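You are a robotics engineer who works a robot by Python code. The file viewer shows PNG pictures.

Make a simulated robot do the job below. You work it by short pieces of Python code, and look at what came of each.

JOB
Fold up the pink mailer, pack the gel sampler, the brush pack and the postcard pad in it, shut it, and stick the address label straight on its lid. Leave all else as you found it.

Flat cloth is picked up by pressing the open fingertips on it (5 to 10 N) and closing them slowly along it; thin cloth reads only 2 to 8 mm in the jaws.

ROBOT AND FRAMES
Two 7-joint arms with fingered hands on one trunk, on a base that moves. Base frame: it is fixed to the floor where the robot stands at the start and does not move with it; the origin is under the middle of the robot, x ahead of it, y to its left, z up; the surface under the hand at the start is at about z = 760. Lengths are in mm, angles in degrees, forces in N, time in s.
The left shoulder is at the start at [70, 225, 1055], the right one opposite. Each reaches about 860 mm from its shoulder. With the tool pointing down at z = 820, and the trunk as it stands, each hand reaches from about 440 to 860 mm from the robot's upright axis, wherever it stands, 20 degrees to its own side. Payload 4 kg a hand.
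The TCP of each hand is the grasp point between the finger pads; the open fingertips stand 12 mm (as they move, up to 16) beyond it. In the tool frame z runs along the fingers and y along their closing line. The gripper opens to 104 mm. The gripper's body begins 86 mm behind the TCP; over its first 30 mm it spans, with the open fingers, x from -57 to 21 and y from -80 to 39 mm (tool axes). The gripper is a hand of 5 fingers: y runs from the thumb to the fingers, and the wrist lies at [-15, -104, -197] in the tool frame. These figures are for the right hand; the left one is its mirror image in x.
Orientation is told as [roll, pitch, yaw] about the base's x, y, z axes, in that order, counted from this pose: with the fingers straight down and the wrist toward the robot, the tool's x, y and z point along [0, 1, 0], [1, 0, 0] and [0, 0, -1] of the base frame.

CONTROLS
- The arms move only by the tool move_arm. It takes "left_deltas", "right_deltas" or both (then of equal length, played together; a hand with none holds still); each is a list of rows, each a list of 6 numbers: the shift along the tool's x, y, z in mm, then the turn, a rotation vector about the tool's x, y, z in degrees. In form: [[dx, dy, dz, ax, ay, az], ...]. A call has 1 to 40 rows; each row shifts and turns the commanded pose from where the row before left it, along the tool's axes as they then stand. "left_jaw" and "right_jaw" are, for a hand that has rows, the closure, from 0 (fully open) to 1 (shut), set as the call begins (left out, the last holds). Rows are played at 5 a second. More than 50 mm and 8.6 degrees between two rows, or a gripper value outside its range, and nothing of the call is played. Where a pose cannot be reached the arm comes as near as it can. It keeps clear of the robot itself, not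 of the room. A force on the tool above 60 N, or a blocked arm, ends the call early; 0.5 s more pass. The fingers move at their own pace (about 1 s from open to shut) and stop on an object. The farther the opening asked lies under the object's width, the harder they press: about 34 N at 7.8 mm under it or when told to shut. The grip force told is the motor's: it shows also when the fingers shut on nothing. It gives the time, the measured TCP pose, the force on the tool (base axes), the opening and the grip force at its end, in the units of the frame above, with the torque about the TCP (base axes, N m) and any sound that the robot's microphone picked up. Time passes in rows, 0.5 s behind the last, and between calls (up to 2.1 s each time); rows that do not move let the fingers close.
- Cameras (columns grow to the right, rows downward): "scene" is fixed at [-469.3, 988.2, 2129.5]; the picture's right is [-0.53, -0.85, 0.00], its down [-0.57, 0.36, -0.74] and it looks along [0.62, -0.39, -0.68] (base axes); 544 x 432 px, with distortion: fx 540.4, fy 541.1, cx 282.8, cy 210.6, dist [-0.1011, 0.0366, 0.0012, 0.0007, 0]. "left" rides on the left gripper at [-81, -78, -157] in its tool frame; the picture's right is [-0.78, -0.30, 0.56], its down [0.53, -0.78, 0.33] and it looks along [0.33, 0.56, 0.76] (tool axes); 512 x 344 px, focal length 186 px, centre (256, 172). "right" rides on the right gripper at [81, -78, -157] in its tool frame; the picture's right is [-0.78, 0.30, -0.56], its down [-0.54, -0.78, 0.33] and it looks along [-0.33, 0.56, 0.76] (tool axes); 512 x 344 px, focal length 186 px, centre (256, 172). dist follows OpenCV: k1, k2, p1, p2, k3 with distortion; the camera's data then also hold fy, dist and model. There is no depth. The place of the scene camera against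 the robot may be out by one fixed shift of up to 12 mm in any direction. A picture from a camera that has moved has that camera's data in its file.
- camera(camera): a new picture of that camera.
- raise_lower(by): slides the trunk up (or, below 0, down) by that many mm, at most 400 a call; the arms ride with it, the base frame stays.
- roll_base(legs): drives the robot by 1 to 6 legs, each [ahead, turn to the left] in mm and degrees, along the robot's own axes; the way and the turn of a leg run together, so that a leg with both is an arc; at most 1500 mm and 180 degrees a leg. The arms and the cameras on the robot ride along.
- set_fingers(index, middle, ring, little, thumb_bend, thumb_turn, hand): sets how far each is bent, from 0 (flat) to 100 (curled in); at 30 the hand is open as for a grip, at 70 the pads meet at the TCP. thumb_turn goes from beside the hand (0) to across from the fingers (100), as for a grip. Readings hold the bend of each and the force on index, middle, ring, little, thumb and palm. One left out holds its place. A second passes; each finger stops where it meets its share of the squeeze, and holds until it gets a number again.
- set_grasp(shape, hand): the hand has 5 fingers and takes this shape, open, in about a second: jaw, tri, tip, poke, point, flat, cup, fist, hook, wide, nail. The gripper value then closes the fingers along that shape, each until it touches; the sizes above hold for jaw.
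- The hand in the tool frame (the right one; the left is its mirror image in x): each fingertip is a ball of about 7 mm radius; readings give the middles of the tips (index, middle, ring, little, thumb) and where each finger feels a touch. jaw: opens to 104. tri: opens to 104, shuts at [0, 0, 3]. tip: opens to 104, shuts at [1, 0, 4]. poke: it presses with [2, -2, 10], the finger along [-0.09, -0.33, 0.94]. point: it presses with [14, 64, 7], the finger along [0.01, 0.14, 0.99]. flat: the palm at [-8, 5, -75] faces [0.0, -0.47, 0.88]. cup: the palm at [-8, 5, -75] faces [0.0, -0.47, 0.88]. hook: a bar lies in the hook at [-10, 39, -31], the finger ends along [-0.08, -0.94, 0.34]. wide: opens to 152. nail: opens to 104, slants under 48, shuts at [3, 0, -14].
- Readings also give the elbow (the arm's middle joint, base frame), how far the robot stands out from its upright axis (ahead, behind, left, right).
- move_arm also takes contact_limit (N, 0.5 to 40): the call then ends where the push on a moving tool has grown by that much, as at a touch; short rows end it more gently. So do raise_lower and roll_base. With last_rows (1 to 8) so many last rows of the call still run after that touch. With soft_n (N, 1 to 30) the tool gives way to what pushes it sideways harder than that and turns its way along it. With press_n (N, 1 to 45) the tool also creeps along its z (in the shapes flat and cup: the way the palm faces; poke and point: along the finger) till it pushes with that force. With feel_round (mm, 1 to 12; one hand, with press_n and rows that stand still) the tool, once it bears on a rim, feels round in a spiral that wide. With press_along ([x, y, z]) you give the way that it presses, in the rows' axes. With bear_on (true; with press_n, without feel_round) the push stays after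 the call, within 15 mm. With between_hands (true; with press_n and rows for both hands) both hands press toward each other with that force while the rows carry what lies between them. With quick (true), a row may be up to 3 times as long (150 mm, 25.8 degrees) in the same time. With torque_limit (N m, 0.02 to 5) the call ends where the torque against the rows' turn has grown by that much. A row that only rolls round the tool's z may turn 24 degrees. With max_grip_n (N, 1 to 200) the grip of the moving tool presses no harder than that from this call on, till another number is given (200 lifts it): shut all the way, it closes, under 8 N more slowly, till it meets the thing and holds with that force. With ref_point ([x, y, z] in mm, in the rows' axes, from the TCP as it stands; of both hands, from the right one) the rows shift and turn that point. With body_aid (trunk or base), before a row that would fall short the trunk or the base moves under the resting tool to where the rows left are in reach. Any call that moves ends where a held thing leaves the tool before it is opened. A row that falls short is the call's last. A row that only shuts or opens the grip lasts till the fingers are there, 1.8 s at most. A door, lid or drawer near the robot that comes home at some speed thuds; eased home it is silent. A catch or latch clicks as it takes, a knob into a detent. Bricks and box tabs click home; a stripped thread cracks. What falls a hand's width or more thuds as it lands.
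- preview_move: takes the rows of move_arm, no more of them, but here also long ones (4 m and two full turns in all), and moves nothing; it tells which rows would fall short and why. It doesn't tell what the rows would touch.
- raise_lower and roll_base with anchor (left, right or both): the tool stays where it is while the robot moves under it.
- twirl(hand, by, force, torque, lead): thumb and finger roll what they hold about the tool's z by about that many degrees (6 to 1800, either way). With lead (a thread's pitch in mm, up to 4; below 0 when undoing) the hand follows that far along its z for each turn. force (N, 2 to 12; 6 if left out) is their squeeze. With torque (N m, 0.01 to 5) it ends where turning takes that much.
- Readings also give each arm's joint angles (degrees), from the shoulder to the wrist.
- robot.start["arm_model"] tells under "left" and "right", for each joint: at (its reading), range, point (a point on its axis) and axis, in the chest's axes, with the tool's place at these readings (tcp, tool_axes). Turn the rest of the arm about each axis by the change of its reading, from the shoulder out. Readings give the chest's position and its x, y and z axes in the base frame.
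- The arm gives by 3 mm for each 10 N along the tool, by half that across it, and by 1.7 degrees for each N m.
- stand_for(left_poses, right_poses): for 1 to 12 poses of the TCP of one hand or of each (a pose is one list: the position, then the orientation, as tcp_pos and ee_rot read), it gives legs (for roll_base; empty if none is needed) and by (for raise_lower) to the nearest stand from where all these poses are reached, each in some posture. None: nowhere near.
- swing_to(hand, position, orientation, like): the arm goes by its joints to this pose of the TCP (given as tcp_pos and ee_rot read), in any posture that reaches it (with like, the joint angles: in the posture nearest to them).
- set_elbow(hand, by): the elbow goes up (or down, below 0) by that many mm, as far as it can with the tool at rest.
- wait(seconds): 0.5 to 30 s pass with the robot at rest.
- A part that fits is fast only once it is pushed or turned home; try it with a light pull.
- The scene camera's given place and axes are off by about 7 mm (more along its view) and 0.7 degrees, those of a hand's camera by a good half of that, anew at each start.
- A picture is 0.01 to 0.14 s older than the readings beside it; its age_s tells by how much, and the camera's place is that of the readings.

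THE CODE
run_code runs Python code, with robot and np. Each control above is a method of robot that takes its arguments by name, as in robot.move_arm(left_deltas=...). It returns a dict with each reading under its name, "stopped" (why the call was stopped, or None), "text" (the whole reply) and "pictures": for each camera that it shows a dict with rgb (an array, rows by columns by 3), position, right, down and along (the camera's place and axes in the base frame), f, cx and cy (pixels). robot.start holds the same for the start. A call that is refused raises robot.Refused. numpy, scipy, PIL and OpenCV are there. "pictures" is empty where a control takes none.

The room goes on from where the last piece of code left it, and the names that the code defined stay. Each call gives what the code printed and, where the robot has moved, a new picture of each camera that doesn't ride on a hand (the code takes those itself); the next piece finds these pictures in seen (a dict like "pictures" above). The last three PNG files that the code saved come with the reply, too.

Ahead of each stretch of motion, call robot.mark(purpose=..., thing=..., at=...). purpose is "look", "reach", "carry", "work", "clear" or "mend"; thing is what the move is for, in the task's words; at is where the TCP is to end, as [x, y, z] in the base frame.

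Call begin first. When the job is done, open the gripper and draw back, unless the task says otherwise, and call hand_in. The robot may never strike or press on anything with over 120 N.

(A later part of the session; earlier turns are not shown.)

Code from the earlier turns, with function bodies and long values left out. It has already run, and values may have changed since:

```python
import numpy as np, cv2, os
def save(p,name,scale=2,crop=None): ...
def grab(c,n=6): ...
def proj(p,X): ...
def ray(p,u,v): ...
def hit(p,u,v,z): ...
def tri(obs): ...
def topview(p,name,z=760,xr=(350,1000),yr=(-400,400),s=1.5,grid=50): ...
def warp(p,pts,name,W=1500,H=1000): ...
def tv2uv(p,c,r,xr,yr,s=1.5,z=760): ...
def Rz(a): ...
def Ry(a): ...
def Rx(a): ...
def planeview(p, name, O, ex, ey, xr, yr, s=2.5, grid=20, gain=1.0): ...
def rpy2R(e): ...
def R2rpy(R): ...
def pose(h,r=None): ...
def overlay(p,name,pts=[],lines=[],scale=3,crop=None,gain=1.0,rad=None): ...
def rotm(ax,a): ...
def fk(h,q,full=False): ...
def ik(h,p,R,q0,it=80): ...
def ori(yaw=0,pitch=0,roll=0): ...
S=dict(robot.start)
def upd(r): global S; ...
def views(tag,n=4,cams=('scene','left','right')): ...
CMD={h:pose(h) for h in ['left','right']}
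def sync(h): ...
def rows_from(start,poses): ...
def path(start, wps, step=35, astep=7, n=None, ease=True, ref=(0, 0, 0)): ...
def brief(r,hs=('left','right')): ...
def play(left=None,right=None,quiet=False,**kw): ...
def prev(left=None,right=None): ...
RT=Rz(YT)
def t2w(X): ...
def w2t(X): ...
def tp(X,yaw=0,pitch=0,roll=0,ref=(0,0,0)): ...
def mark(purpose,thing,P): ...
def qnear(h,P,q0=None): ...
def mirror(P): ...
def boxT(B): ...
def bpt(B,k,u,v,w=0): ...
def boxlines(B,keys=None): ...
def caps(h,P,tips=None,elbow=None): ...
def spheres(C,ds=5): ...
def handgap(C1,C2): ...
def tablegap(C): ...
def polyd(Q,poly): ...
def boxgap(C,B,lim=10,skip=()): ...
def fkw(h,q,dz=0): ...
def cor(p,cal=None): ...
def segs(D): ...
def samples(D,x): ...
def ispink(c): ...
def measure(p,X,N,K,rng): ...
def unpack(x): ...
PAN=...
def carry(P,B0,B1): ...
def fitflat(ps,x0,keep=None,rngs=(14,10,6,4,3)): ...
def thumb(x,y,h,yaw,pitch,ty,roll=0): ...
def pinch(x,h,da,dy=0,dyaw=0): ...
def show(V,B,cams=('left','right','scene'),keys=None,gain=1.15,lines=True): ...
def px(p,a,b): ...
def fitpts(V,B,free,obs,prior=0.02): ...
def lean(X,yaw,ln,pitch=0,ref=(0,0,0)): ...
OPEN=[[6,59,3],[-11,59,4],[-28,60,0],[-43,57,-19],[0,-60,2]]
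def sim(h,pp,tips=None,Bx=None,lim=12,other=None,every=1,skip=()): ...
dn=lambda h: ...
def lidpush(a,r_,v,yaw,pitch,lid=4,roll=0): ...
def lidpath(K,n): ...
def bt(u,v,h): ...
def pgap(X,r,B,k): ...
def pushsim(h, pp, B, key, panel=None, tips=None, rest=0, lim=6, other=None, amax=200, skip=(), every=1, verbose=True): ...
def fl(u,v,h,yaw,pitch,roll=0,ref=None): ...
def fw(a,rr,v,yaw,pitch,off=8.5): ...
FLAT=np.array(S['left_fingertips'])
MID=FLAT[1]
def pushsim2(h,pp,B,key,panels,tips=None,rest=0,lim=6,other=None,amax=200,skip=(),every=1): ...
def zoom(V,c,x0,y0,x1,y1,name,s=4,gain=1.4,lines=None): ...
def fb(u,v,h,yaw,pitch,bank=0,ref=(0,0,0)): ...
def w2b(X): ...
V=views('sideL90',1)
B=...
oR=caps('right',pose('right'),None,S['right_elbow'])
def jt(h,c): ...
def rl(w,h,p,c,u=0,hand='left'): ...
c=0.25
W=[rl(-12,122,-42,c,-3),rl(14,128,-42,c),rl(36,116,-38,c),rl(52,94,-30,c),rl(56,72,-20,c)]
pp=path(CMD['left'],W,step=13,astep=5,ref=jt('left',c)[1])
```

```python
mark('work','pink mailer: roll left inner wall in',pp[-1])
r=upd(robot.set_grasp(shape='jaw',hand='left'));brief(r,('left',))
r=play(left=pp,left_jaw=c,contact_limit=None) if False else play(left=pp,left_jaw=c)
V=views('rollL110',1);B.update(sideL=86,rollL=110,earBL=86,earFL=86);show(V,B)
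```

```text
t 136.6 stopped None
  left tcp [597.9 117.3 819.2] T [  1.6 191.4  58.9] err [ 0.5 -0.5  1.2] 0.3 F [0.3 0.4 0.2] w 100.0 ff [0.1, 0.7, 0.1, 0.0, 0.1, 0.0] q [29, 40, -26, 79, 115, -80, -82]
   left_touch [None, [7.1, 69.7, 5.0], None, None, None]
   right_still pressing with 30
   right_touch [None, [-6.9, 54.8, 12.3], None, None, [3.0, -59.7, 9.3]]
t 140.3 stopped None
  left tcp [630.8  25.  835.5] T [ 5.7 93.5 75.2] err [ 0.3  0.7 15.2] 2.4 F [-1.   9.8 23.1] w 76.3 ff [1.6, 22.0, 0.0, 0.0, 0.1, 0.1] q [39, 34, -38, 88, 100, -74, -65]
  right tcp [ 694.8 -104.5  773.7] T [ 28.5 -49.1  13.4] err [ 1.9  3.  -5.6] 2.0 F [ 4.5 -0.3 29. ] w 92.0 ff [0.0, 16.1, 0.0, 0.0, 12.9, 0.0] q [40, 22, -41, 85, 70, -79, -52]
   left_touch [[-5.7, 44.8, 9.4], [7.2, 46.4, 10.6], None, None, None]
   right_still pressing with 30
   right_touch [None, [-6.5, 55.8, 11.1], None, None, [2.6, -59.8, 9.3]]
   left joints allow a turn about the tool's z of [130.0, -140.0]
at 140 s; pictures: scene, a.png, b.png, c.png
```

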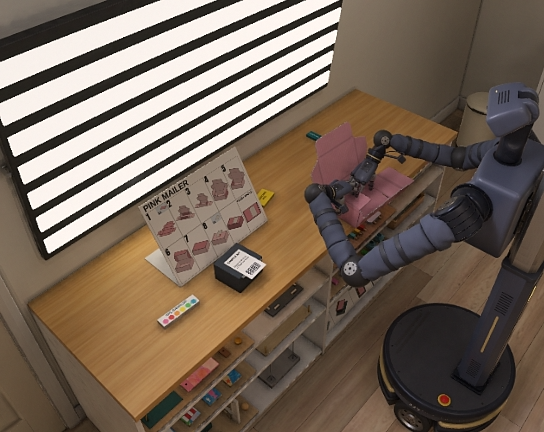

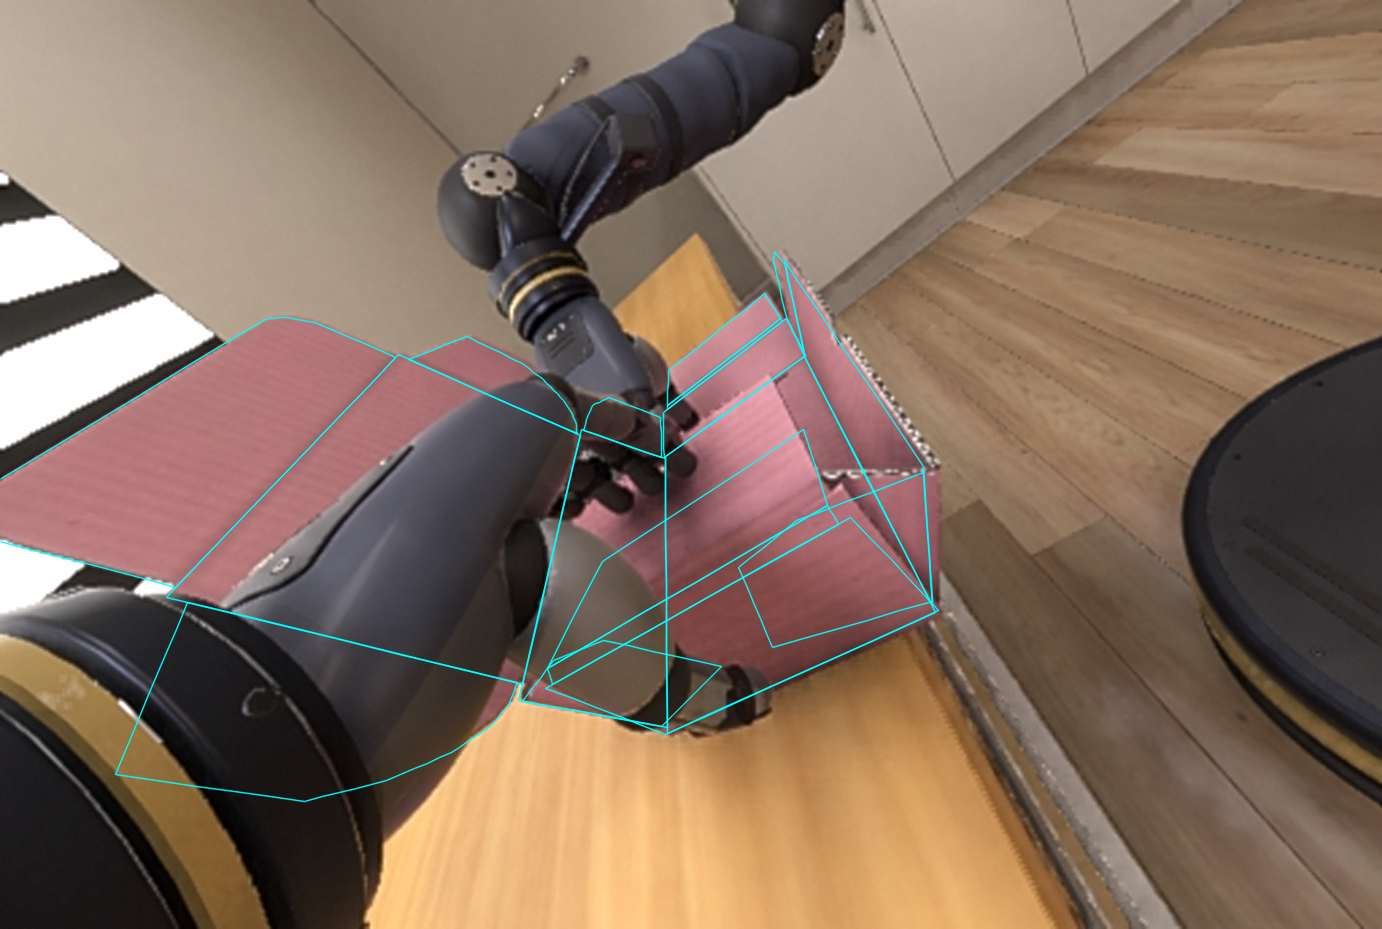

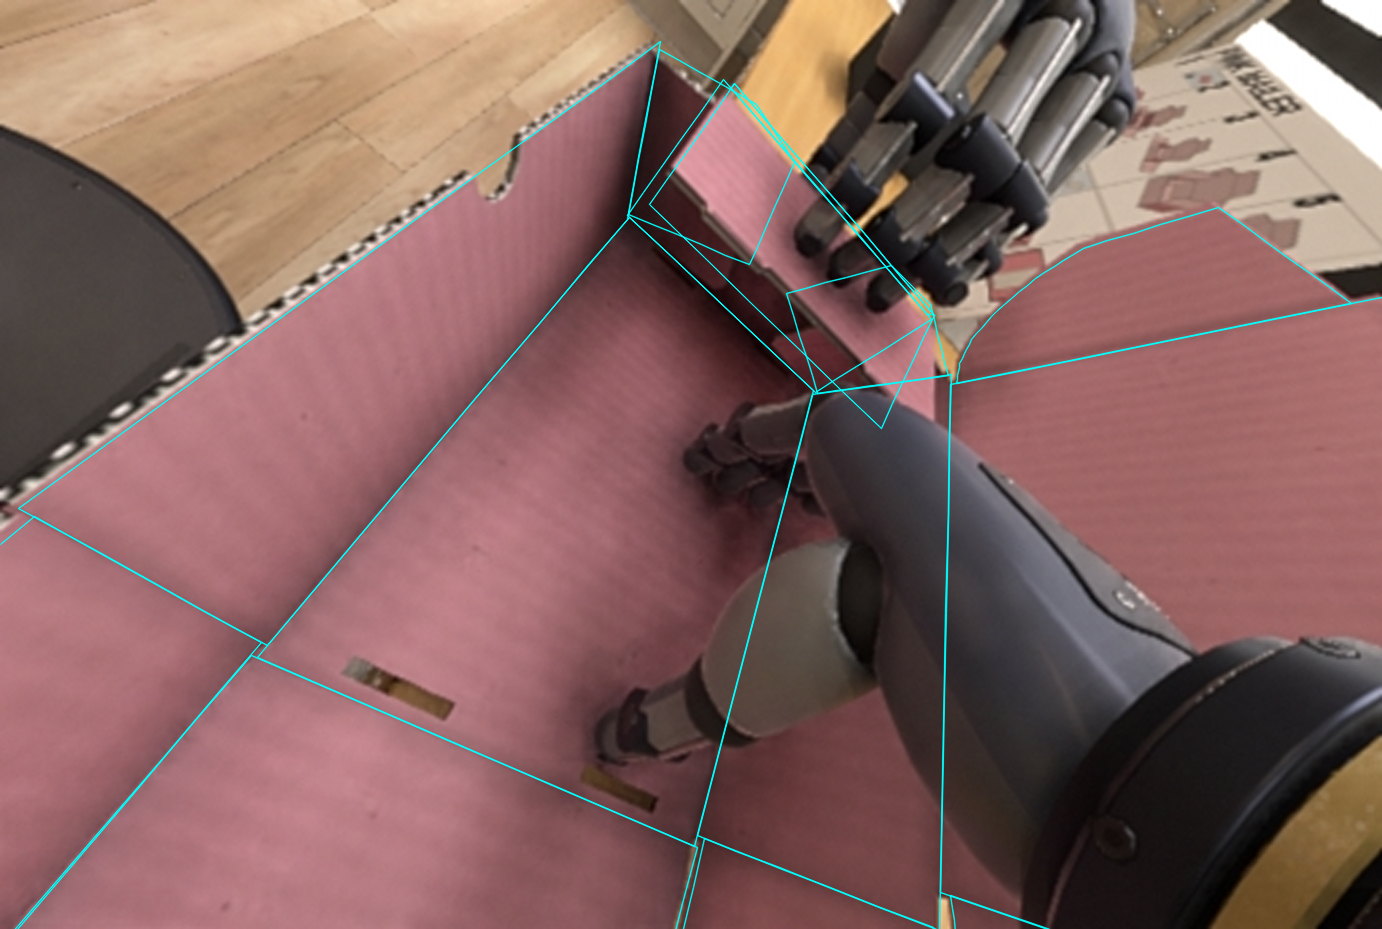

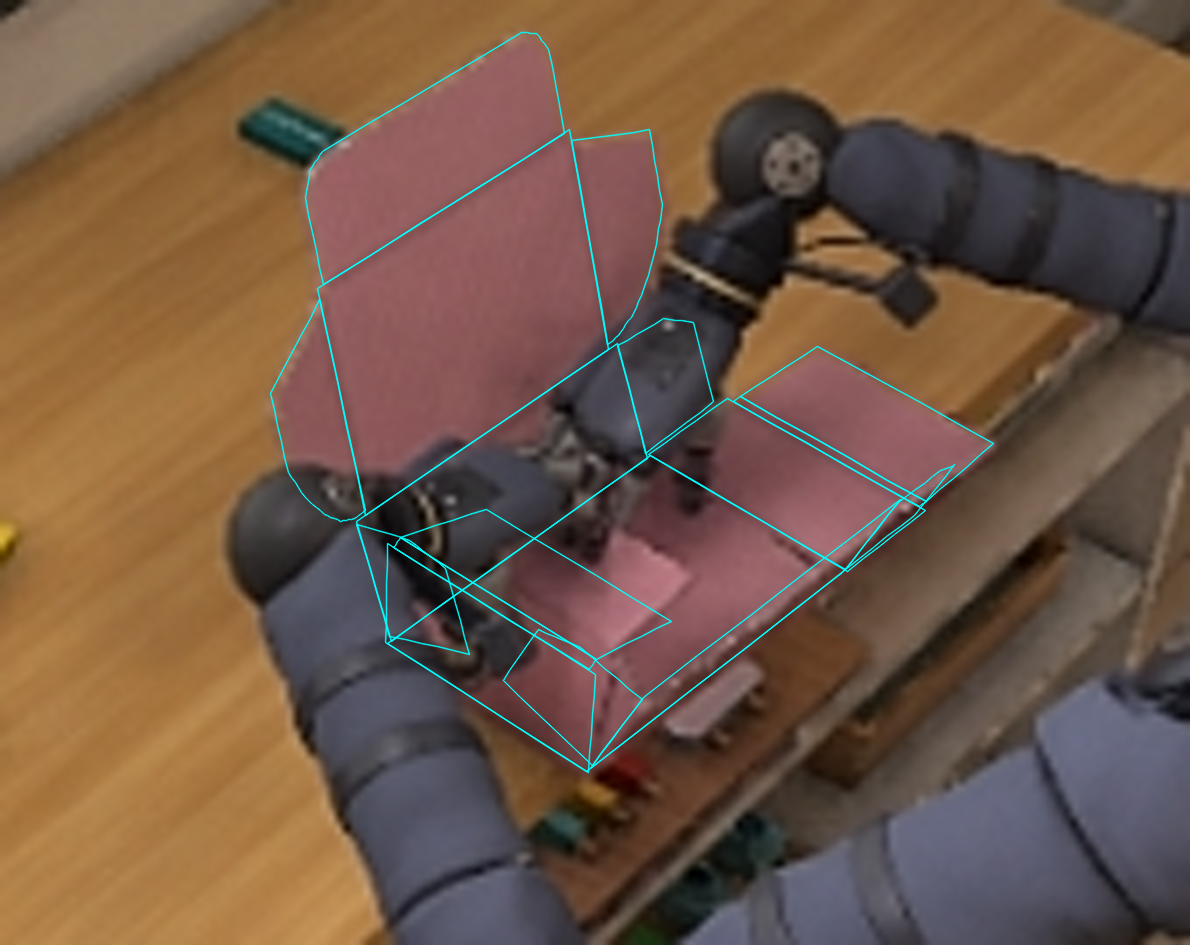

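```python
B=fitpts(V,B,['x','y','yaw','front','back','sideL','rollL'],[('right','base',-69,-112.7,250,655),('right','base',69,-112.7,698,840),('right','base',-69,112.7,630,217),('right','front',-142.4,109.8,658,45),('right','back',141.4,109.8,946,374),('right','innerL',-63,263.5,672,170),('left','base',-69,112.7,938,611),('left','front',-142.4,109.8,936,466),('left','sideL',-70.3,186,842,485),('left','innerL',-63,263.5,776,379),('scene','innerL',-63,263.5,692,578),('scene','lid',275.5,-102,562,135),('scene','lid',275.5,102,324,285)])
zoom(V,'left',680,330,980,640,'a.png',3.3,1.5);zoom(V,'right',600,20,1000,440,'b.png',2.5,2.2)
for e in (90,100,110,120,130):
    Bk=dict(B,earFL=e,earBL=e);T=boxT(Bk)
    for k,sg in (('earFL',-1),('earBL',1)):
        for pt in [(137,151),(124,174)]:
            X=T[k][1]+T[k][0]@[sg*pt[0],pt[1],0];print(e,k,pt,np.round(w2b(X),1),np.round((X-T['innerL'][1])@T['innerL'][0],1))
```

```text
{'x': 9.3, 'y': -8.3, 'yaw': -4.0, 'front': 67.9, 'back': 65.0, 'sideL': 95.9, 'rollL': 82.2} res [2.0, -0.4, -1.9, 1.1, -0.8, -0.8, -0.7, -2.9, 1.4, -0.3, -1.3, -0.1, -0.0, 0.3, -2.0, -0.7, -0.1, 1.7, -1.8, -0.1, 0.4, -0.2, 0.8, -0.7, -1.3, 0.6]
90 earFL (137, 151) [-56.5 109.8  80.5] [-56.5 183.1  -1.5]
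90 earFL (124, 174) [-30.3 109.8  77.1] [-30.3 183.    1.9]
90 earBL (137, 151) [ 60.4 109.8  81. ] [ 60.4 183.1  -2. ]
90 earBL (124, 174) [ 34.1 109.8  79. ] [ 34.1 183.1   0. ]
100 earFL (137, 151) [-57.  102.6  80.3] [-57.  190.2  -1. ]
100 earFL (124, 174) [-31.2  98.7  76.8] [-31.2 194.1   2.6]
100 earBL (137, 151) [ 61.  102.6  80.8] [ 61.  190.3  -1.5]
100 earBL (124, 174) [35.  98.7 78.6] [ 35.  194.2   0.8]
110 earFL (137, 151) [-58.8  95.7  79.6] [-5.880e+01  1.972e+02 -1.000e-01]
110 earFL (124, 174) [-33.8  87.8  75.7] [-33.8 204.9   4.1]
110 earBL (137, 151) [62.7 95.7 80. ] [ 62.7 197.2  -0.5]
110 earBL (124, 174) [37.6 87.8 77.4] [ 37.6 204.9   2.4]
120 earFL (137, 151) [-61.6  89.2  78.4] [-61.6 203.6   1.3]
120 earFL (124, 174) [-38.2  77.7  73.9] [-38.2 215.    6.2]
120 earBL (137, 151) [65.4 89.2 78.7] [ 65.4 203.6   1. ]
120 earBL (124, 174) [41.9 77.7 75.4] [ 41.9 215.    4.7]
130 earFL (137, 151) [-65.4  83.3  76.9] [-65.4 209.5   3. ]
130 earFL (124, 174) [-44.2  68.5  71.5] [-44.2 224.1   8.9]
130 earBL (137, 151) [69.2 83.3 77. ] [ 69.2 209.5   2.9]
130 earBL (124, 174) [47.7 68.5 72.6] [ 47.7 224.1   7.7]
at 140 s; pictures: a.png, b.png
```

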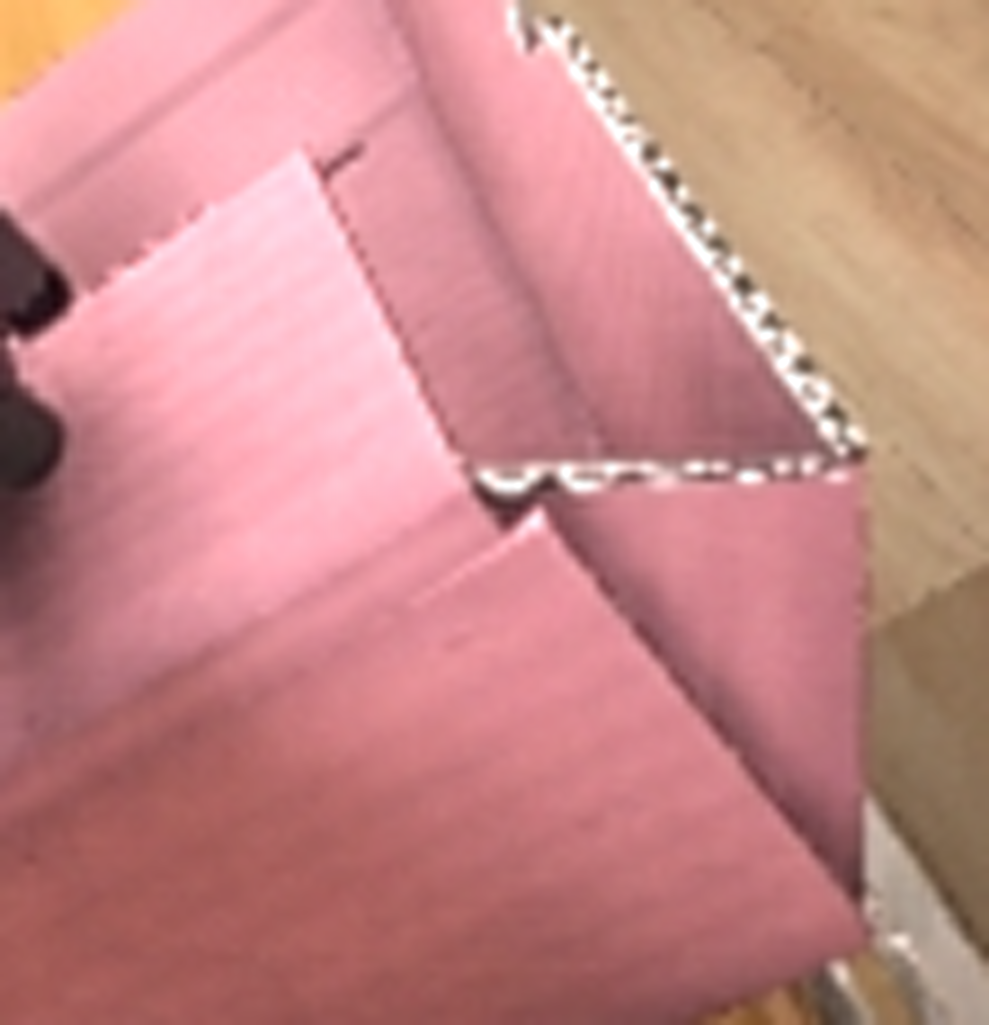

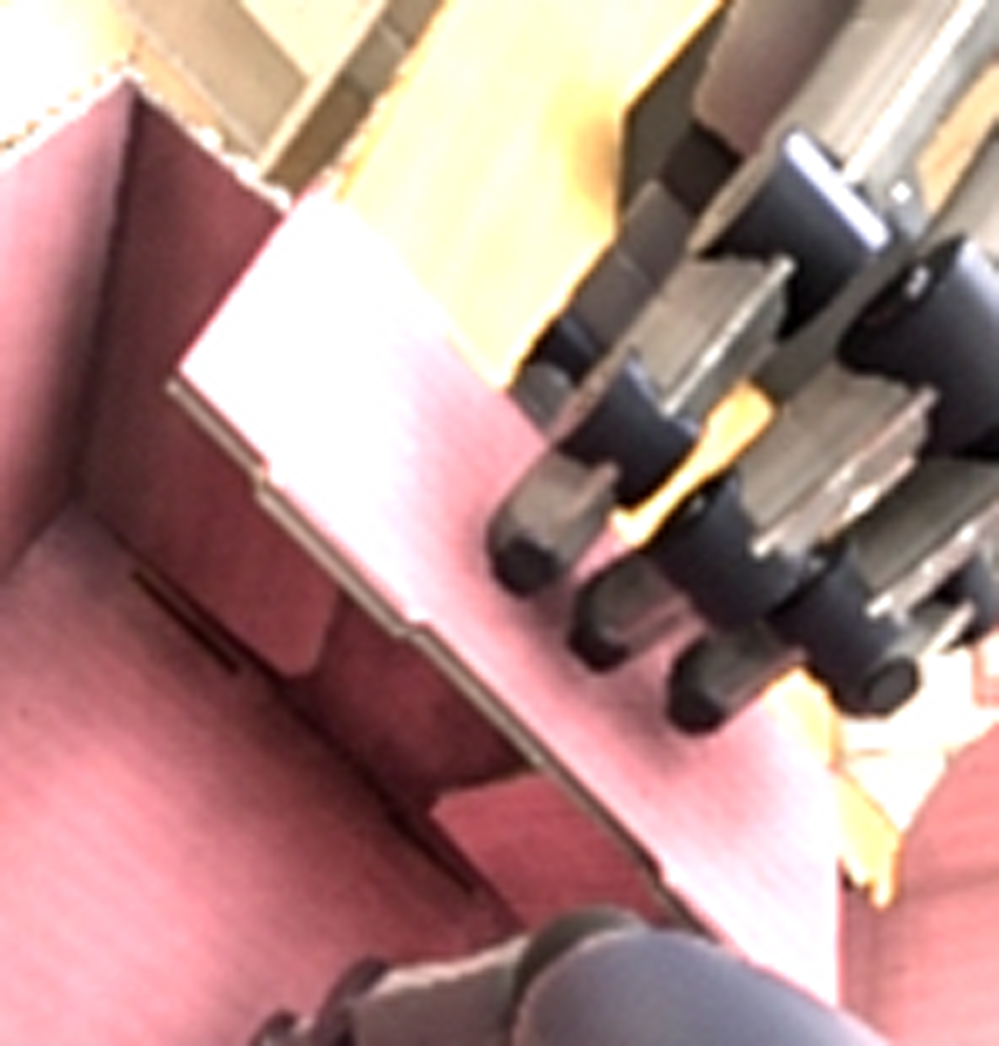

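```python
B.update(earFL=105,earBL=105)
oL=caps('left',pose('left'),None,S['left_elbow'])
P=CMD['right'];print(w2b(P[0]),R2rpy(RT.T@P[1]))
W=[fb(19,-43,42,92,0,0),fb(14,-75,80,82,0,0),fb(8,-150,108,48,0,22),fb(8,-212,92,12,0,58)]
pr=path(CMD['right'],W,step=30,astep=7.5)
sim('right',[(p-[0,0,13],R) for p,R in pr],jt('right',0.12),B,lim=22,other=oL,every=1)
PL=(CMD['left'][0]+RT@[0,2.5,6.5],CMD['left'][1])
pl=path(CMD['left'],[PL],n=2,ease=False)
r=prev(left=pl,right=pr)
```

```text
[ 20.38981683 -42.48882019  19.        ] [ 0.         0.        89.6101943]
0 [ 26 -52  17] [ 43  23 -44  85  72 -79 -50] e0 tab 6 f1 base/f1:4 base/f0:4.8 base/thumb:5.8 base/f2:8 back/f3:15.2 back/f2:21.2 innerL/f3p:18.8 innerL/f3:21.1 sideR/thumb:13.5 hands 46.7 f1p f2
1 [ 25 -55  37] [ 44  25 -45  88  73 -79 -45] e0 tab 25.8 f1 innerL/f1p:15.2 innerL/f2p:16.9 innerL/f1:17.5 innerL/f0p:18.5 innerL/f2:19.2 innerL/f3:20.8 innerL/f0:20.8 hands 40.7 f1p f2
2 [ 20 -74  60] [ 45  30 -44  94  74 -78 -37] e0 tab 48.4 f1  hands 58.5 f1p f2
3 [ 17 -91  71] [ 45  34 -44  97  75 -76 -31] e0 tab 59.7 f1  hands 75 f0 f2
4 [  14 -105   78] [ 45  37 -43  98  78 -75 -26] e0 tab 67.1 f1  hands 88.2 f0 f2
5 [  12 -118   84] [ 44  40 -43  99  80 -74 -21] e0 tab 73 f1  hands 101.7 f0 f2
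6 [  10 -130   89] [ 44  42 -42  99  82 -73 -16] e0 tab 77.3 f1  hands 115.6 f0 f2
7 [   9 -142   93] [ 43  45 -41 100  84 -71 -11] e0 tab 79 f2  hands 129.6 f0 f2
8 [   7 -152   95] [ 42  47 -40 100  85 -70  -6] e0 tab 78.6 f2  hands 143.2 f0 f2
9 [   6 -162   95] [ 40  49 -39 100  87 -67  -3] e0 tab 77.1 f2  hands 156.3 f0 f2
10 [   5 -172   95] [ 36  51 -37 100  91 -64  -1] e0 tab 75.9 f2  hands 168.9 f0 f2
11 [   4 -181   94] [ 33  53 -34  99  94 -61   0] e0 tab 74.1 f2  hands 181.5 f0 f2
12 [   4 -190   93] [ 28  54 -31  99  97 -58   1] e0 tab 71.5 f2  hands 194 f0 f2
13 [   3 -198   91] [ 24  55 -28  99 100 -55   3] e0 tab 67.9 f2  hands 206.2 f0 f2
14 [   3 -206   89] [ 19  55 -24  99 103 -52   4] e0 tab 63.2 f2  hands 218.1 f0 f2
15 [   2 -213   85] [ 14  55 -20  98 105 -49   5] e0 tab 56.3 f3  hands 229.5 f0 f2
16 [   2 -218   81] [ 10  54 -17  98 106 -48   7] e0 tab 49 f3  hands 238.3 f0 f2
17 [   2 -220   79] [  8  52 -15  98 106 -48   8] e0 tab 45.1 f3  hands 242.6 f0 f2
preview 18 rows: every row is in reach
left fingertips at the last pose, as now bent (base frame): [[636.0, -21.0, 839.0], [651.0, -16.0, 841.0], [667.0, -11.0, 843.0], [682.0, -3.0, 858.0], [620.0, 67.0, 809.0]]
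right fingertips at the last pose, as now bent (base frame): [[765.0, -250.0, 830.0], [769.0, -258.0, 815.0], [775.0, -268.0, 804.0], [783.0, -289.0, 799.0], [670.0, -299.0, 824.0]]
at 140 s; pictures: scene
```

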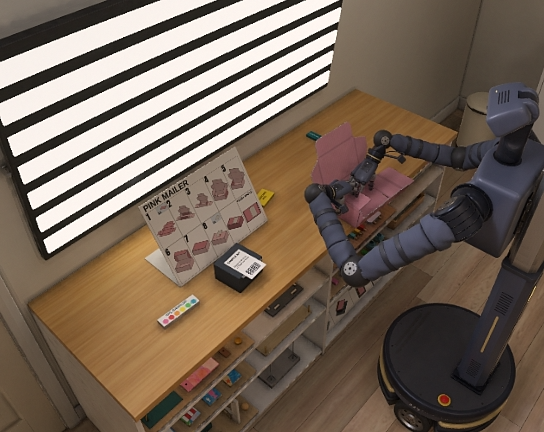

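```python
W[0]=(CMD['right'][0]+[0,0,22],CMD['right'][1])
pr=path(CMD['right'],W,step=30,astep=7.5)
mark('mend','pink mailer: right ears in, walls upright',pr[-1])
r=play(left=pl,right=pr)
r=upd(robot.set_grasp(shape='wide',hand='right'));sync('right');brief(r)
print(r['right_fingertips'],r['right_bend'],r['right_width'])
V=views('wide',2);show(V,B)
```

```text
t 144.9 stopped None
  left tcp [632.6  23.8 835.9] T [ 7.1 91.8 75.6] err [ 1.6 -3.4  9.1] 1.7 F [-1.7  1.5 17.2] w 78.0 ff [0.1, 17.1, 0.2, 0.0, 0.0, 0.1] q [40, 34, -38, 89, 100, -74, -64]
  right tcp [ 718.9 -278.7  827.2] T [ 1.000e-01 -2.227e+02  6.690e+01] err [ -2.4  -2.3 -25.1] 0.3 F [0.6 0.  0.6] w 92.5 ff [0.0, 0.1, 0.1, 0.0, 0.1, 0.0] q [4, 37, 2, 98, 91, -63, 8]
   left_touch [None, [7.7, 47.5, 11.8], None, None, None]
   left joints allow a turn about the tool's z of [130.0, -140.0]
   right joints allow a turn about the tool's z of [200.0, -100.0]
t 145.8 stopped None
  left tcp [632.4  23.6 836. ] T [ 6.8 91.7 75.7] err [ 1.4 -3.6  9.2] 1.7 F [-1.   0.8 16.4] w 77.6 ff [0.1, 17.0, 0.0, 0.0, 0.1, 0.0] q [40, 34, -38, 89, 100, -74, -64]
  right tcp [ 718.7 -278.5  827.4] T [-1.000e-01 -2.224e+02  6.710e+01] err [0. 0. 0.] 0.0 F [0.  0.  0.1] w 149.7 ff [0.0, 0.1, 0.1, 0.0, 0.0, 0.0] q [4, 37, 2, 98, 91, -63, 9]
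   left_touch [None, [8.4, 47.0, 11.9], None, None, None]
[[5.8, 81.6, -13.8], [-11.3, 80.9, -12.1], [-28.8, 79.0, -12.7], [-45.2, 73.5, -32.9], [1.0, -82.5, -13.2]] [14.0, 17.0, 16.0, 6.0, 0.0, 100.0] 149.7
at 146 s; pictures: scene, a.png, b.png, c.png
```

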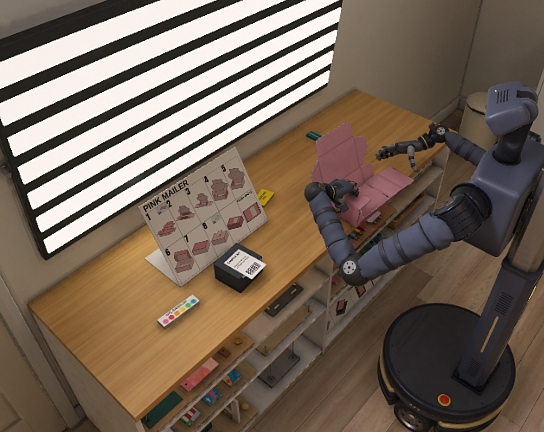

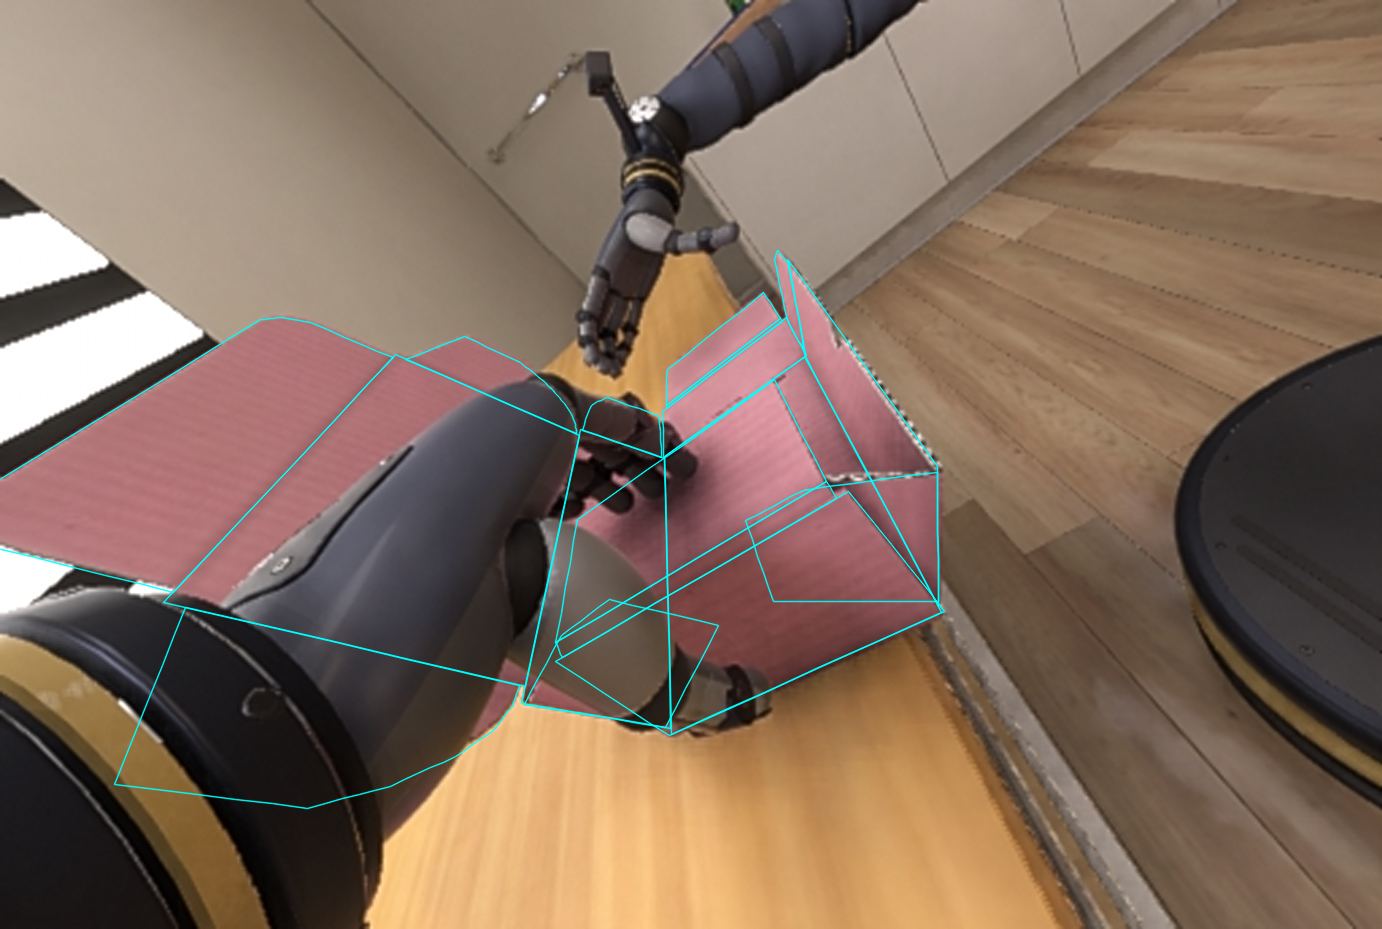

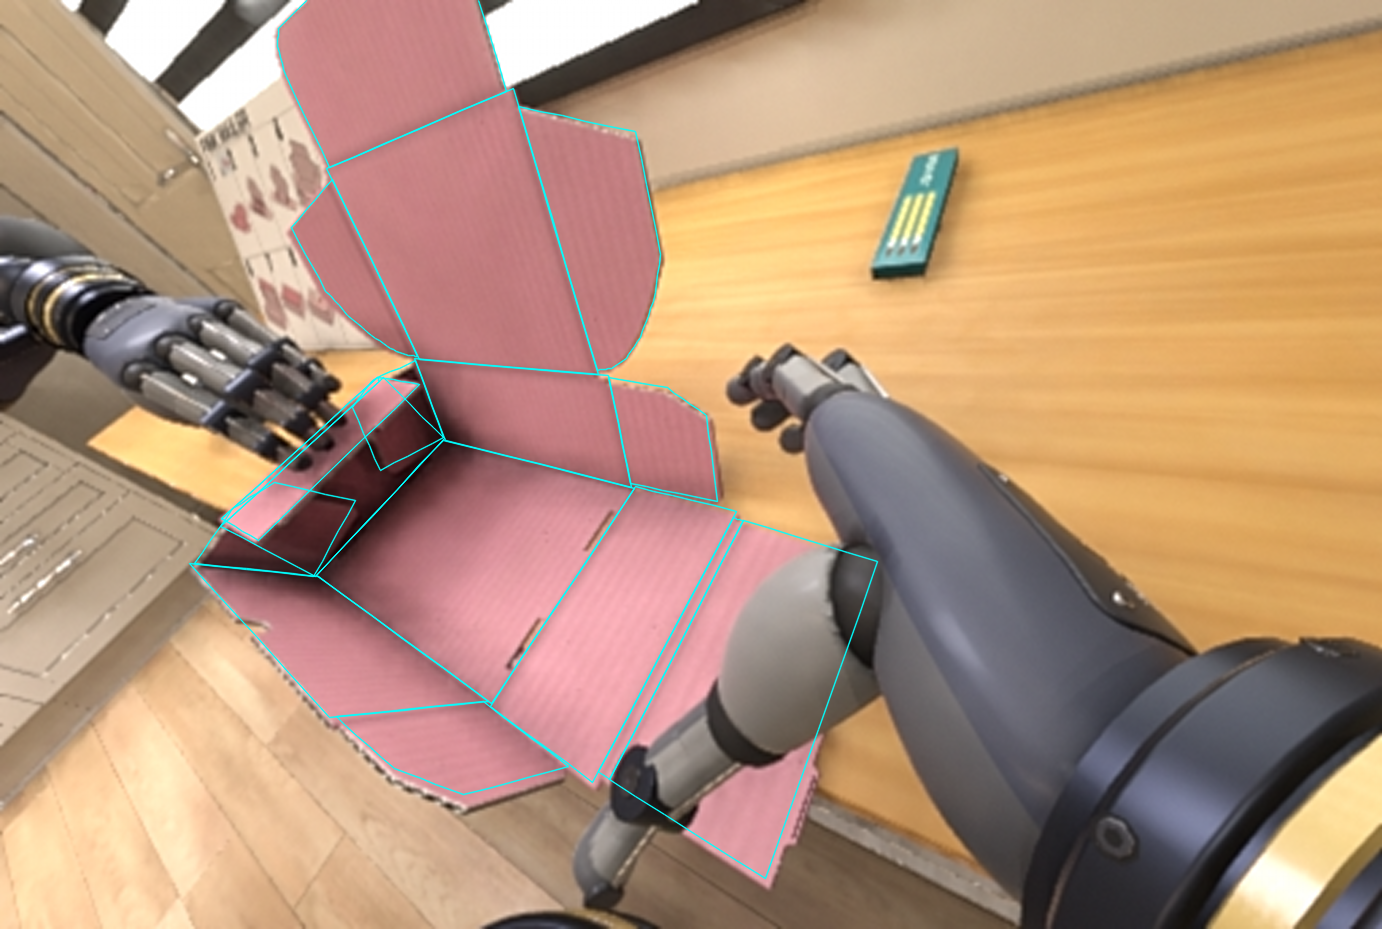

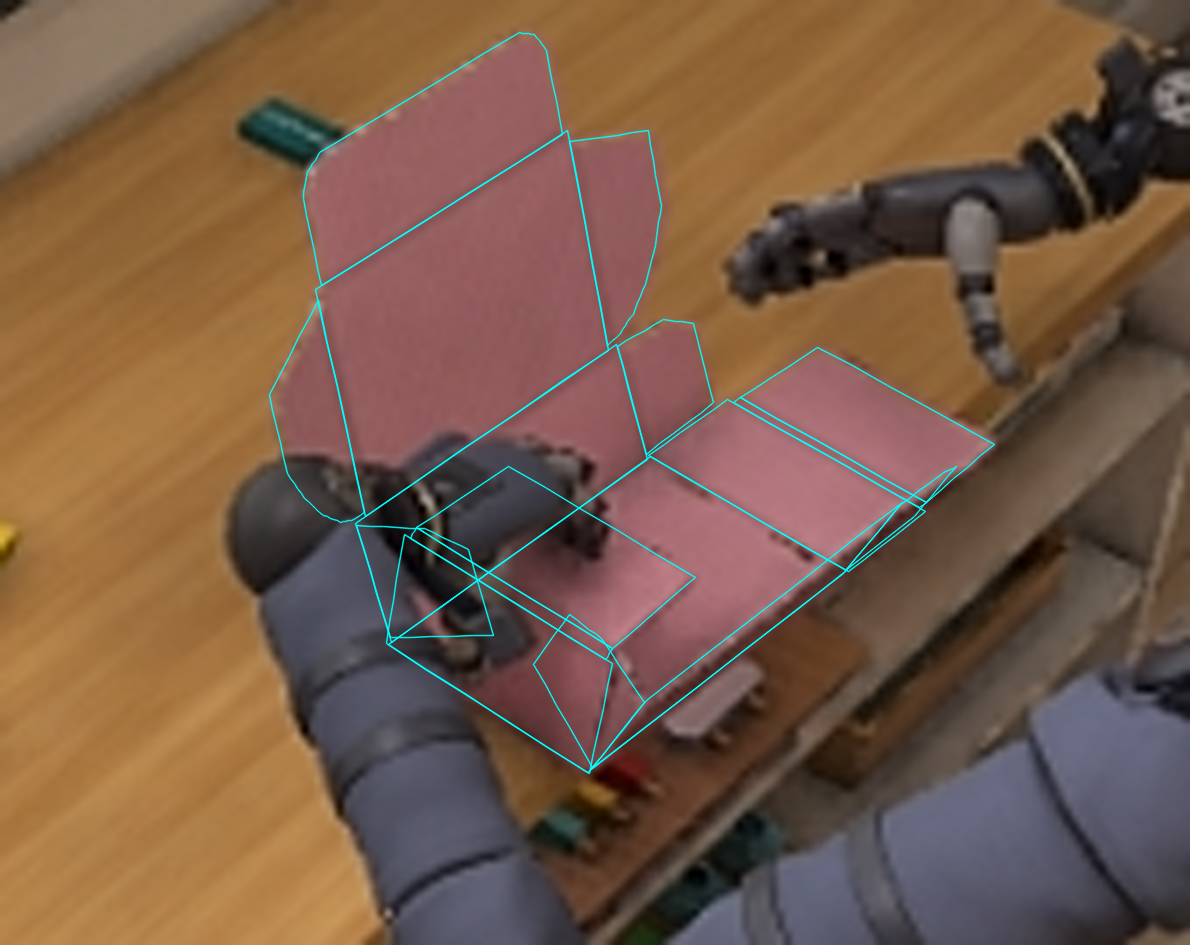

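```python
B=fitpts(V,B,['x','y','yaw','front','back','sideL','rollL','lid','earFR','earBR','wingR'],[('right','base',-69,-112.7,492,706),('right','base',69,-112.7,635,487),('right','base',-69,112.7,316,576),('right','base',69,112.7,444,439),('right','front',-142.4,109.8,193,566),('right','back',141.4,109.8,416,360),('right','innerL',-63,263.5,258,540),('right','innerL',63,263.5,419,384),('right','earFR',-124,-174,464,809),('right','earBR',124,-174,708,415),('right','earBR',73,-174,719,499),('right','lid',275.5,-102,515,90),('right','wingR',248,-165,639,131),('right','innerR',-63,-263.5,769,886),('left','base',-69,112.7,940,611),('left','front',-142.4,109.8,936,466),('left','sideL',-70.3,186,845,490),('left','innerL',-63,263.5,776,379),('scene','innerL',-63,263.5,694,578),('scene','lid',275.5,-102,562,135),('scene','lid',275.5,102,324,285),('scene','innerR',63,-263.5,816,346),('scene','innerR',-63,-263.5,992,444)])
WIDE=np.array(S['right_fingertips'],float)
def wt(c):
    Wd=152*(1-c)
    if Wd<=104: return jt('right',1-Wd/104)
    f=(152-Wd)/48;t=WIDE+(jt('right',0)-WIDE)*f;t[:,2]+=2.5*4*f*(1-f);return t
def earsim(h,pp,tipsL,B,keys,lim=6,start=None,rest=None):
    B=dict(B);prevP=start or CMD[h];q=S[h+'_joint angles'];pt=tipsL[0]
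    for i,(P,tips) in enumerate(zip(pp,tipsL)):
        C_=np.array(S['chest axes']).T;c=np.array(S['chest position']);q,e1,e2,el=ik(h,C_.T@(P[0]-c),C_.T@P[1],q,it=16)
        for j,Pi in enumerate(path(prevP,[P],n=5,ease=False)):
            X,r,n=spheres(caps(h,Pi,pt+(tips-pt)*(j+1)/5),4)
            for k in keys:
                while rest and B[k]>rest and pgap(X,r,dict(B,**{k:B[k]-1}),k)[0]>0: B[k]-=1
                while B[k]<170 and pgap(X,r,B,k)[0]<0: B[k]+=1
        prevP=P;pt=tips;C=caps(h,P,tips,c+C_@el);s=''
        for k in keys:
            d,j,Y=pgap(X,r,B,k);s+='%s %d %s %s d%.0f | '%(k,B[k],n[j],np.round(Y[:2]).astype(int),d)
        print(i,s,np.round(q).astype(int),'e%.0f'%(e1+e2),'tab %g %s'%tablegap(C),boxgap(C,B,lim,skip=keys))
    return B
B.setdefault('earFR',0)
I0=WIDE[0]
Wa=[fb(106,-178,55,12,0,58,I0),fb(103,-160,50,12,0,58,I0),fb(84,-157,50,11,0,58,I0),fb(64,-151,50,9,0,58,I0),fb(60,-146,50,2,0,58,I0)]
pa=path(CMD['right'],Wa,step=11,astep=5,ref=I0)
B1=earsim('right',pa,[WIDE]*len(pa),B,['earBR','earFR'])
print(w2b(pa[-1][0]),w2b(pa[-1][0]+pa[-1][1]@WIDE[4]))
```

```text
{'x': 9.0, 'y': -9.7, 'yaw': -4.1, 'front': 67.6, 'back': 64.9, 'sideL': 95.2, 'rollL': 83.1, 'lid': 6.0, 'earFR': -2.8, 'earBR': -1.8, 'wingR': -0.5} res [0.1, -0.3, 0.3, 0.6, 0.4, -0.3, -0.1, 0.3, -1.3, -1.0, -0.3, -0.6, 0.1, 0.1, 0.3, 0.0, -1.5, -0.3, 0.6, 0.2, 0.2, 1.0, -0.0, -1.0, 0.0, 0.0, -0.6, -1.1, -0.2, -0.5, 0.0, -1.0, 0.8, 0.1, -0.6, -0.0, 0.1, -0.2, 1.1, -0.8, -1.0, 0.4, 0.6, -0.0, 0.6, -0.1]
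0 earBR -1 f1 [ 132 -210] d30 | earFR -2 thumb [-133 -237] d64 |  [  5  36   1  97  91 -63   8] e0 tab 36.2 f3 
1 earBR -1 f0 [ 143 -198] d24 | earFR -2 thumb [-126 -233] d61 |  [  6  36   0  96  90 -62   8] e0 tab 30.4 f3 
2 earBR -1 f0 [ 139 -193] d16 | earFR -2 thumb [-119 -227] d57 |  [  7  35  -1  94  90 -62   7] e0 tab 24.2 f3 
3 earBR -1 f0 [ 136 -186] d9 | earFR -2 thumb [-113 -220] d52 |  [  7  34  -2  94  89 -61   7] e0 tab 19 f3 
4 earBR -1 f0 [ 133 -179] d5 | earFR -2 thumb [-109 -213] d47 |  [  8  33  -3  93  88 -60   7] e0 tab 15 f3 
5 earBR -1 f0 [ 132 -175] d1 | earFR -2 thumb [-105 -203] d39 |  [  8  33  -4  93  87 -60   8] e0 tab 11.7 f3 
6 earBR 6 f0 [ 131 -173] d0 | earFR -2 thumb [-105 -195] d31 |  [  8  32  -5  94  86 -59   8] e0 tab 9.7 f3 
7 earBR 14 f0 [ 128 -175] d0 | earFR -2 thumb [-108 -193] d24 |  [  6  32  -5  96  86 -58   9] e0 tab 9.7 f3 
8 earBR 24 f0 [ 124 -175] d1 | earFR -2 thumb [-112 -190] d15 |  [  4  33  -4  99  85 -57  11] e0 tab 9.7 f3 
9 earBR 31 f0 [ 120 -176] d0 | earFR -2 thumb [-115 -186] d6 |  [  1  33  -4 102  84 -55  12] e0 tab 9.7 f3 
10 earBR 39 f0 [ 115 -173] d1 | earFR -1 thumb [-119 -181] d0 |  [ -1  33  -4 104  83 -54  14] e0 tab 9.7 f3 
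11 earBR 45 f0 [ 110 -157] d1 | earFR 3 thumb [-124 -180] d0 |  [ -3  33  -4 107  79 -51  17] e0 tab 9.7 f3 
12 earBR 49 f0 [ 109 -156] d1 | earFR 9 thumb [-129 -179] d0 |  [ -5  32  -4 110  74 -48  22] e0 tab 9.7 f3 
13 earBR 50 f0 [ 109 -155] d0 | earFR 12 thumb [-130 -176] d1 |  [ -6  31  -4 111  71 -47  25] e0 tab 9.7 f3 
[ -21.85145781 -140.22352381   37.7684352 ] [-103.92902179 -153.76055148   45.61141758]
at 146 s; pictures: none, as the robot has not moved
```

```python
Wa=[fb(106,-178,55,14,0,58,I0),fb(103,-160,50,15,0,58,I0),fb(84,-157,50,16,0,58,I0),fb(60,-151,50,14,0,58,I0),fb(58,-145,50,1,0,58,I0)]
pa=path(CMD['right'],Wa,step=13,astep=5.5,ref=I0)
B1=earsim('right',pa,[WIDE]*len(pa),B,['earBR','earFR'])
print(w2b(pa[-1][0]),w2b(pa[-1][0]+pa[-1][1]@WIDE[4]))
cb=0.42
Wb=[fb(-6,-132,40,1,0,58),fb(0,-112,42,1,0,58),fb(0,-92,42,1,0,58)]
pb=path(pa[-1],Wb,step=11,n=6,ease=False)
tl=[wt(min(cb,0.2*(i+1.5))) for i in range(len(pb))]
B2=earsim('right',pb,tl,B1,['earBR','earFR'],start=pa[-1],lim=10)
print(handgap(caps('right',pb[-1],wt(cb)),oL))
```

```text
0 earBR -1 f1 [ 132 -210] d29 | earFR -2 thumb [-132 -237] d64 |  [  5  36   1  97  91 -63   8] e0 tab 35.4 f3 
1 earBR -1 f0 [ 142 -197] d21 | earFR -2 thumb [-124 -233] d62 |  [  7  36   0  95  91 -63   7] e0 tab 28.4 f3 
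2 earBR -1 f0 [ 137 -189] d12 | earFR -2 thumb [-115 -227] d57 |  [  8  35  -2  93  91 -63   6] e0 tab 21.1 f3 
3 earBR -1 f0 [ 133 -180] d5 | earFR -2 thumb [-109 -219] d52 |  [  9  34  -3  92  90 -63   5] e0 tab 15.6 f3 
4 earBR -1 f0 [ 132 -174] d0 | earFR -2 thumb [-104 -209] d44 |  [ 10  33  -5  91  89 -62   5] e0 tab 11.3 f3 
5 earBR 7 f0 [ 130 -173] d0 | earFR -2 thumb [-105 -203] d36 |  [  9  33  -5  92  89 -62   5] e0 tab 9.7 f3 
6 earBR 20 f0 [ 126 -176] d1 | earFR -2 thumb [-109 -204] d29 |  [  7  33  -5  94  89 -62   5] e0 tab 9.7 f3 
7 earBR 30 f0 [ 120 -172] d1 | earFR -2 thumb [-114 -201] d21 |  [  5  34  -4  97  89 -61   6] e0 tab 9.7 f3 
8 earBR 42 f0 [ 110 -158] d1 | earFR -2 thumb [-119 -196] d13 |  [  2  34  -4 101  88 -59   8] e0 tab 9.7 f3 
9 earBR 47 f0 [ 108 -159] d1 | earFR -2 thumb [-121 -187] d7 |  [ -1  34  -3 104  85 -56  11] e0 tab 9.7 f3 
10 earBR 49 f0 [ 108 -158] d0 | earFR 1 thumb [-126 -181] d0 |  [ -4  33  -4 108  79 -51  18] e0 tab 9.7 f3 
11 earBR 51 f0 [ 108 -156] d0 | earFR 8 thumb [-130 -176] d0 |  [ -6  31  -4 111  72 -48  24] e0 tab 9.7 f3 
12 earBR 52 f0 [ 108 -155] d0 | earFR 11 thumb [-131 -172] d0 |  [ -6  30  -4 112  69 -46  27] e0 tab 9.7 f3 
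[ -23.73817802 -137.79589869   37.7684352 ] [-106.0394949  -149.8984136    45.61141758]
0 earBR 76 f0 [  97 -150] d2 | earFR 41 thumb [-104 -136] d0 |  [ -4  30  -5 111  69 -47  27] e0 tab 5.4 f3 sideR/f3:3.4 sideR/f2:6.1 spineR/f3:7.9
1 earBR 82 f0 [  97 -151] d0 | earFR 67 thumb [ -99 -140] d0 |  [ -2  29  -6 110  68 -47  28] e0 tab 6.1 f3 sideR/f3:4.1 sideR/f2:7.3
2 earBR 96 f0 [  99 -146] d0 | earFR 86 thumb [ -99 -138] d0 |  [ -1  29  -7 110  66 -47  29] e0 tab 7.3 f3 sideR/f3:5.3 sideR/f2:8.5
3 earBR 113 f0 [ 101 -144] d0 | earFR 106 thumb [ -98 -139] d0 |  [  0  28  -9 110  64 -47  31] e0 tab 8 f3 sideR/f3:6 sideR/f2:9.2
4 earBR 128 f0 [ 101 -145] d0 | earFR 122 thumb [ -98 -141] d0 |  [  0  27 -10 110  62 -47  32] e0 tab 8 f3 base/f2:9.5 sideR/f3:6 sideR/f2:9.2
5 earBR 138 f0 [ 101 -151] d0 | earFR 137 thumb [ -98 -144] d0 |  [  1  26 -11 110  60 -46  34] e0 tab 8 f3 base/f2:9.2 sideR/f3:6
(np.float64(141.7), 'f0', 'f2')
at 146 s; pictures: none, as the robot has not moved
```

```python
mark('work','pink mailer: right ears in',pb[-1])
r=play(right=pa)
V=views('earsRa',1);show(V,B1,cams=('right','scene'))
```

```text
t 148.9 stopped None
  left tcp [632.9  24.  836.4] T [ 7.4 91.9 76.1] err [ 2.  -3.3  9.6] 1.7 F [ 0.2  2.9 16.9] w 75.2 ff [0.1, 17.7, 0.0, 0.1, 0.0, 0.0] q [40, 34, -38, 89, 100, -74, -64]
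  right tcp [ 674.3 -215.1  797.7] T [ -23.7 -148.7   37.4] err [ 0.9 -3.3 -0.4] 0.5 F [-0.7 -7.1  0.6] w 151.3 ff [0.8, 0.0, 0.0, 0.1, 7.0, 0.1] q [-6, 29, -3, 112, 69, -49, 25]
   left_touch [None, [7.7, 41.4, 11.1], None, None, None]
   right_touch [[12.7, 67.8, -32.9], None, None, None, [0.8, -65.4, -20.0]]
   right joints allow a turn about the tool's z of [150.0, -180.0]
at 149 s; pictures: scene, a.png, b.png
```

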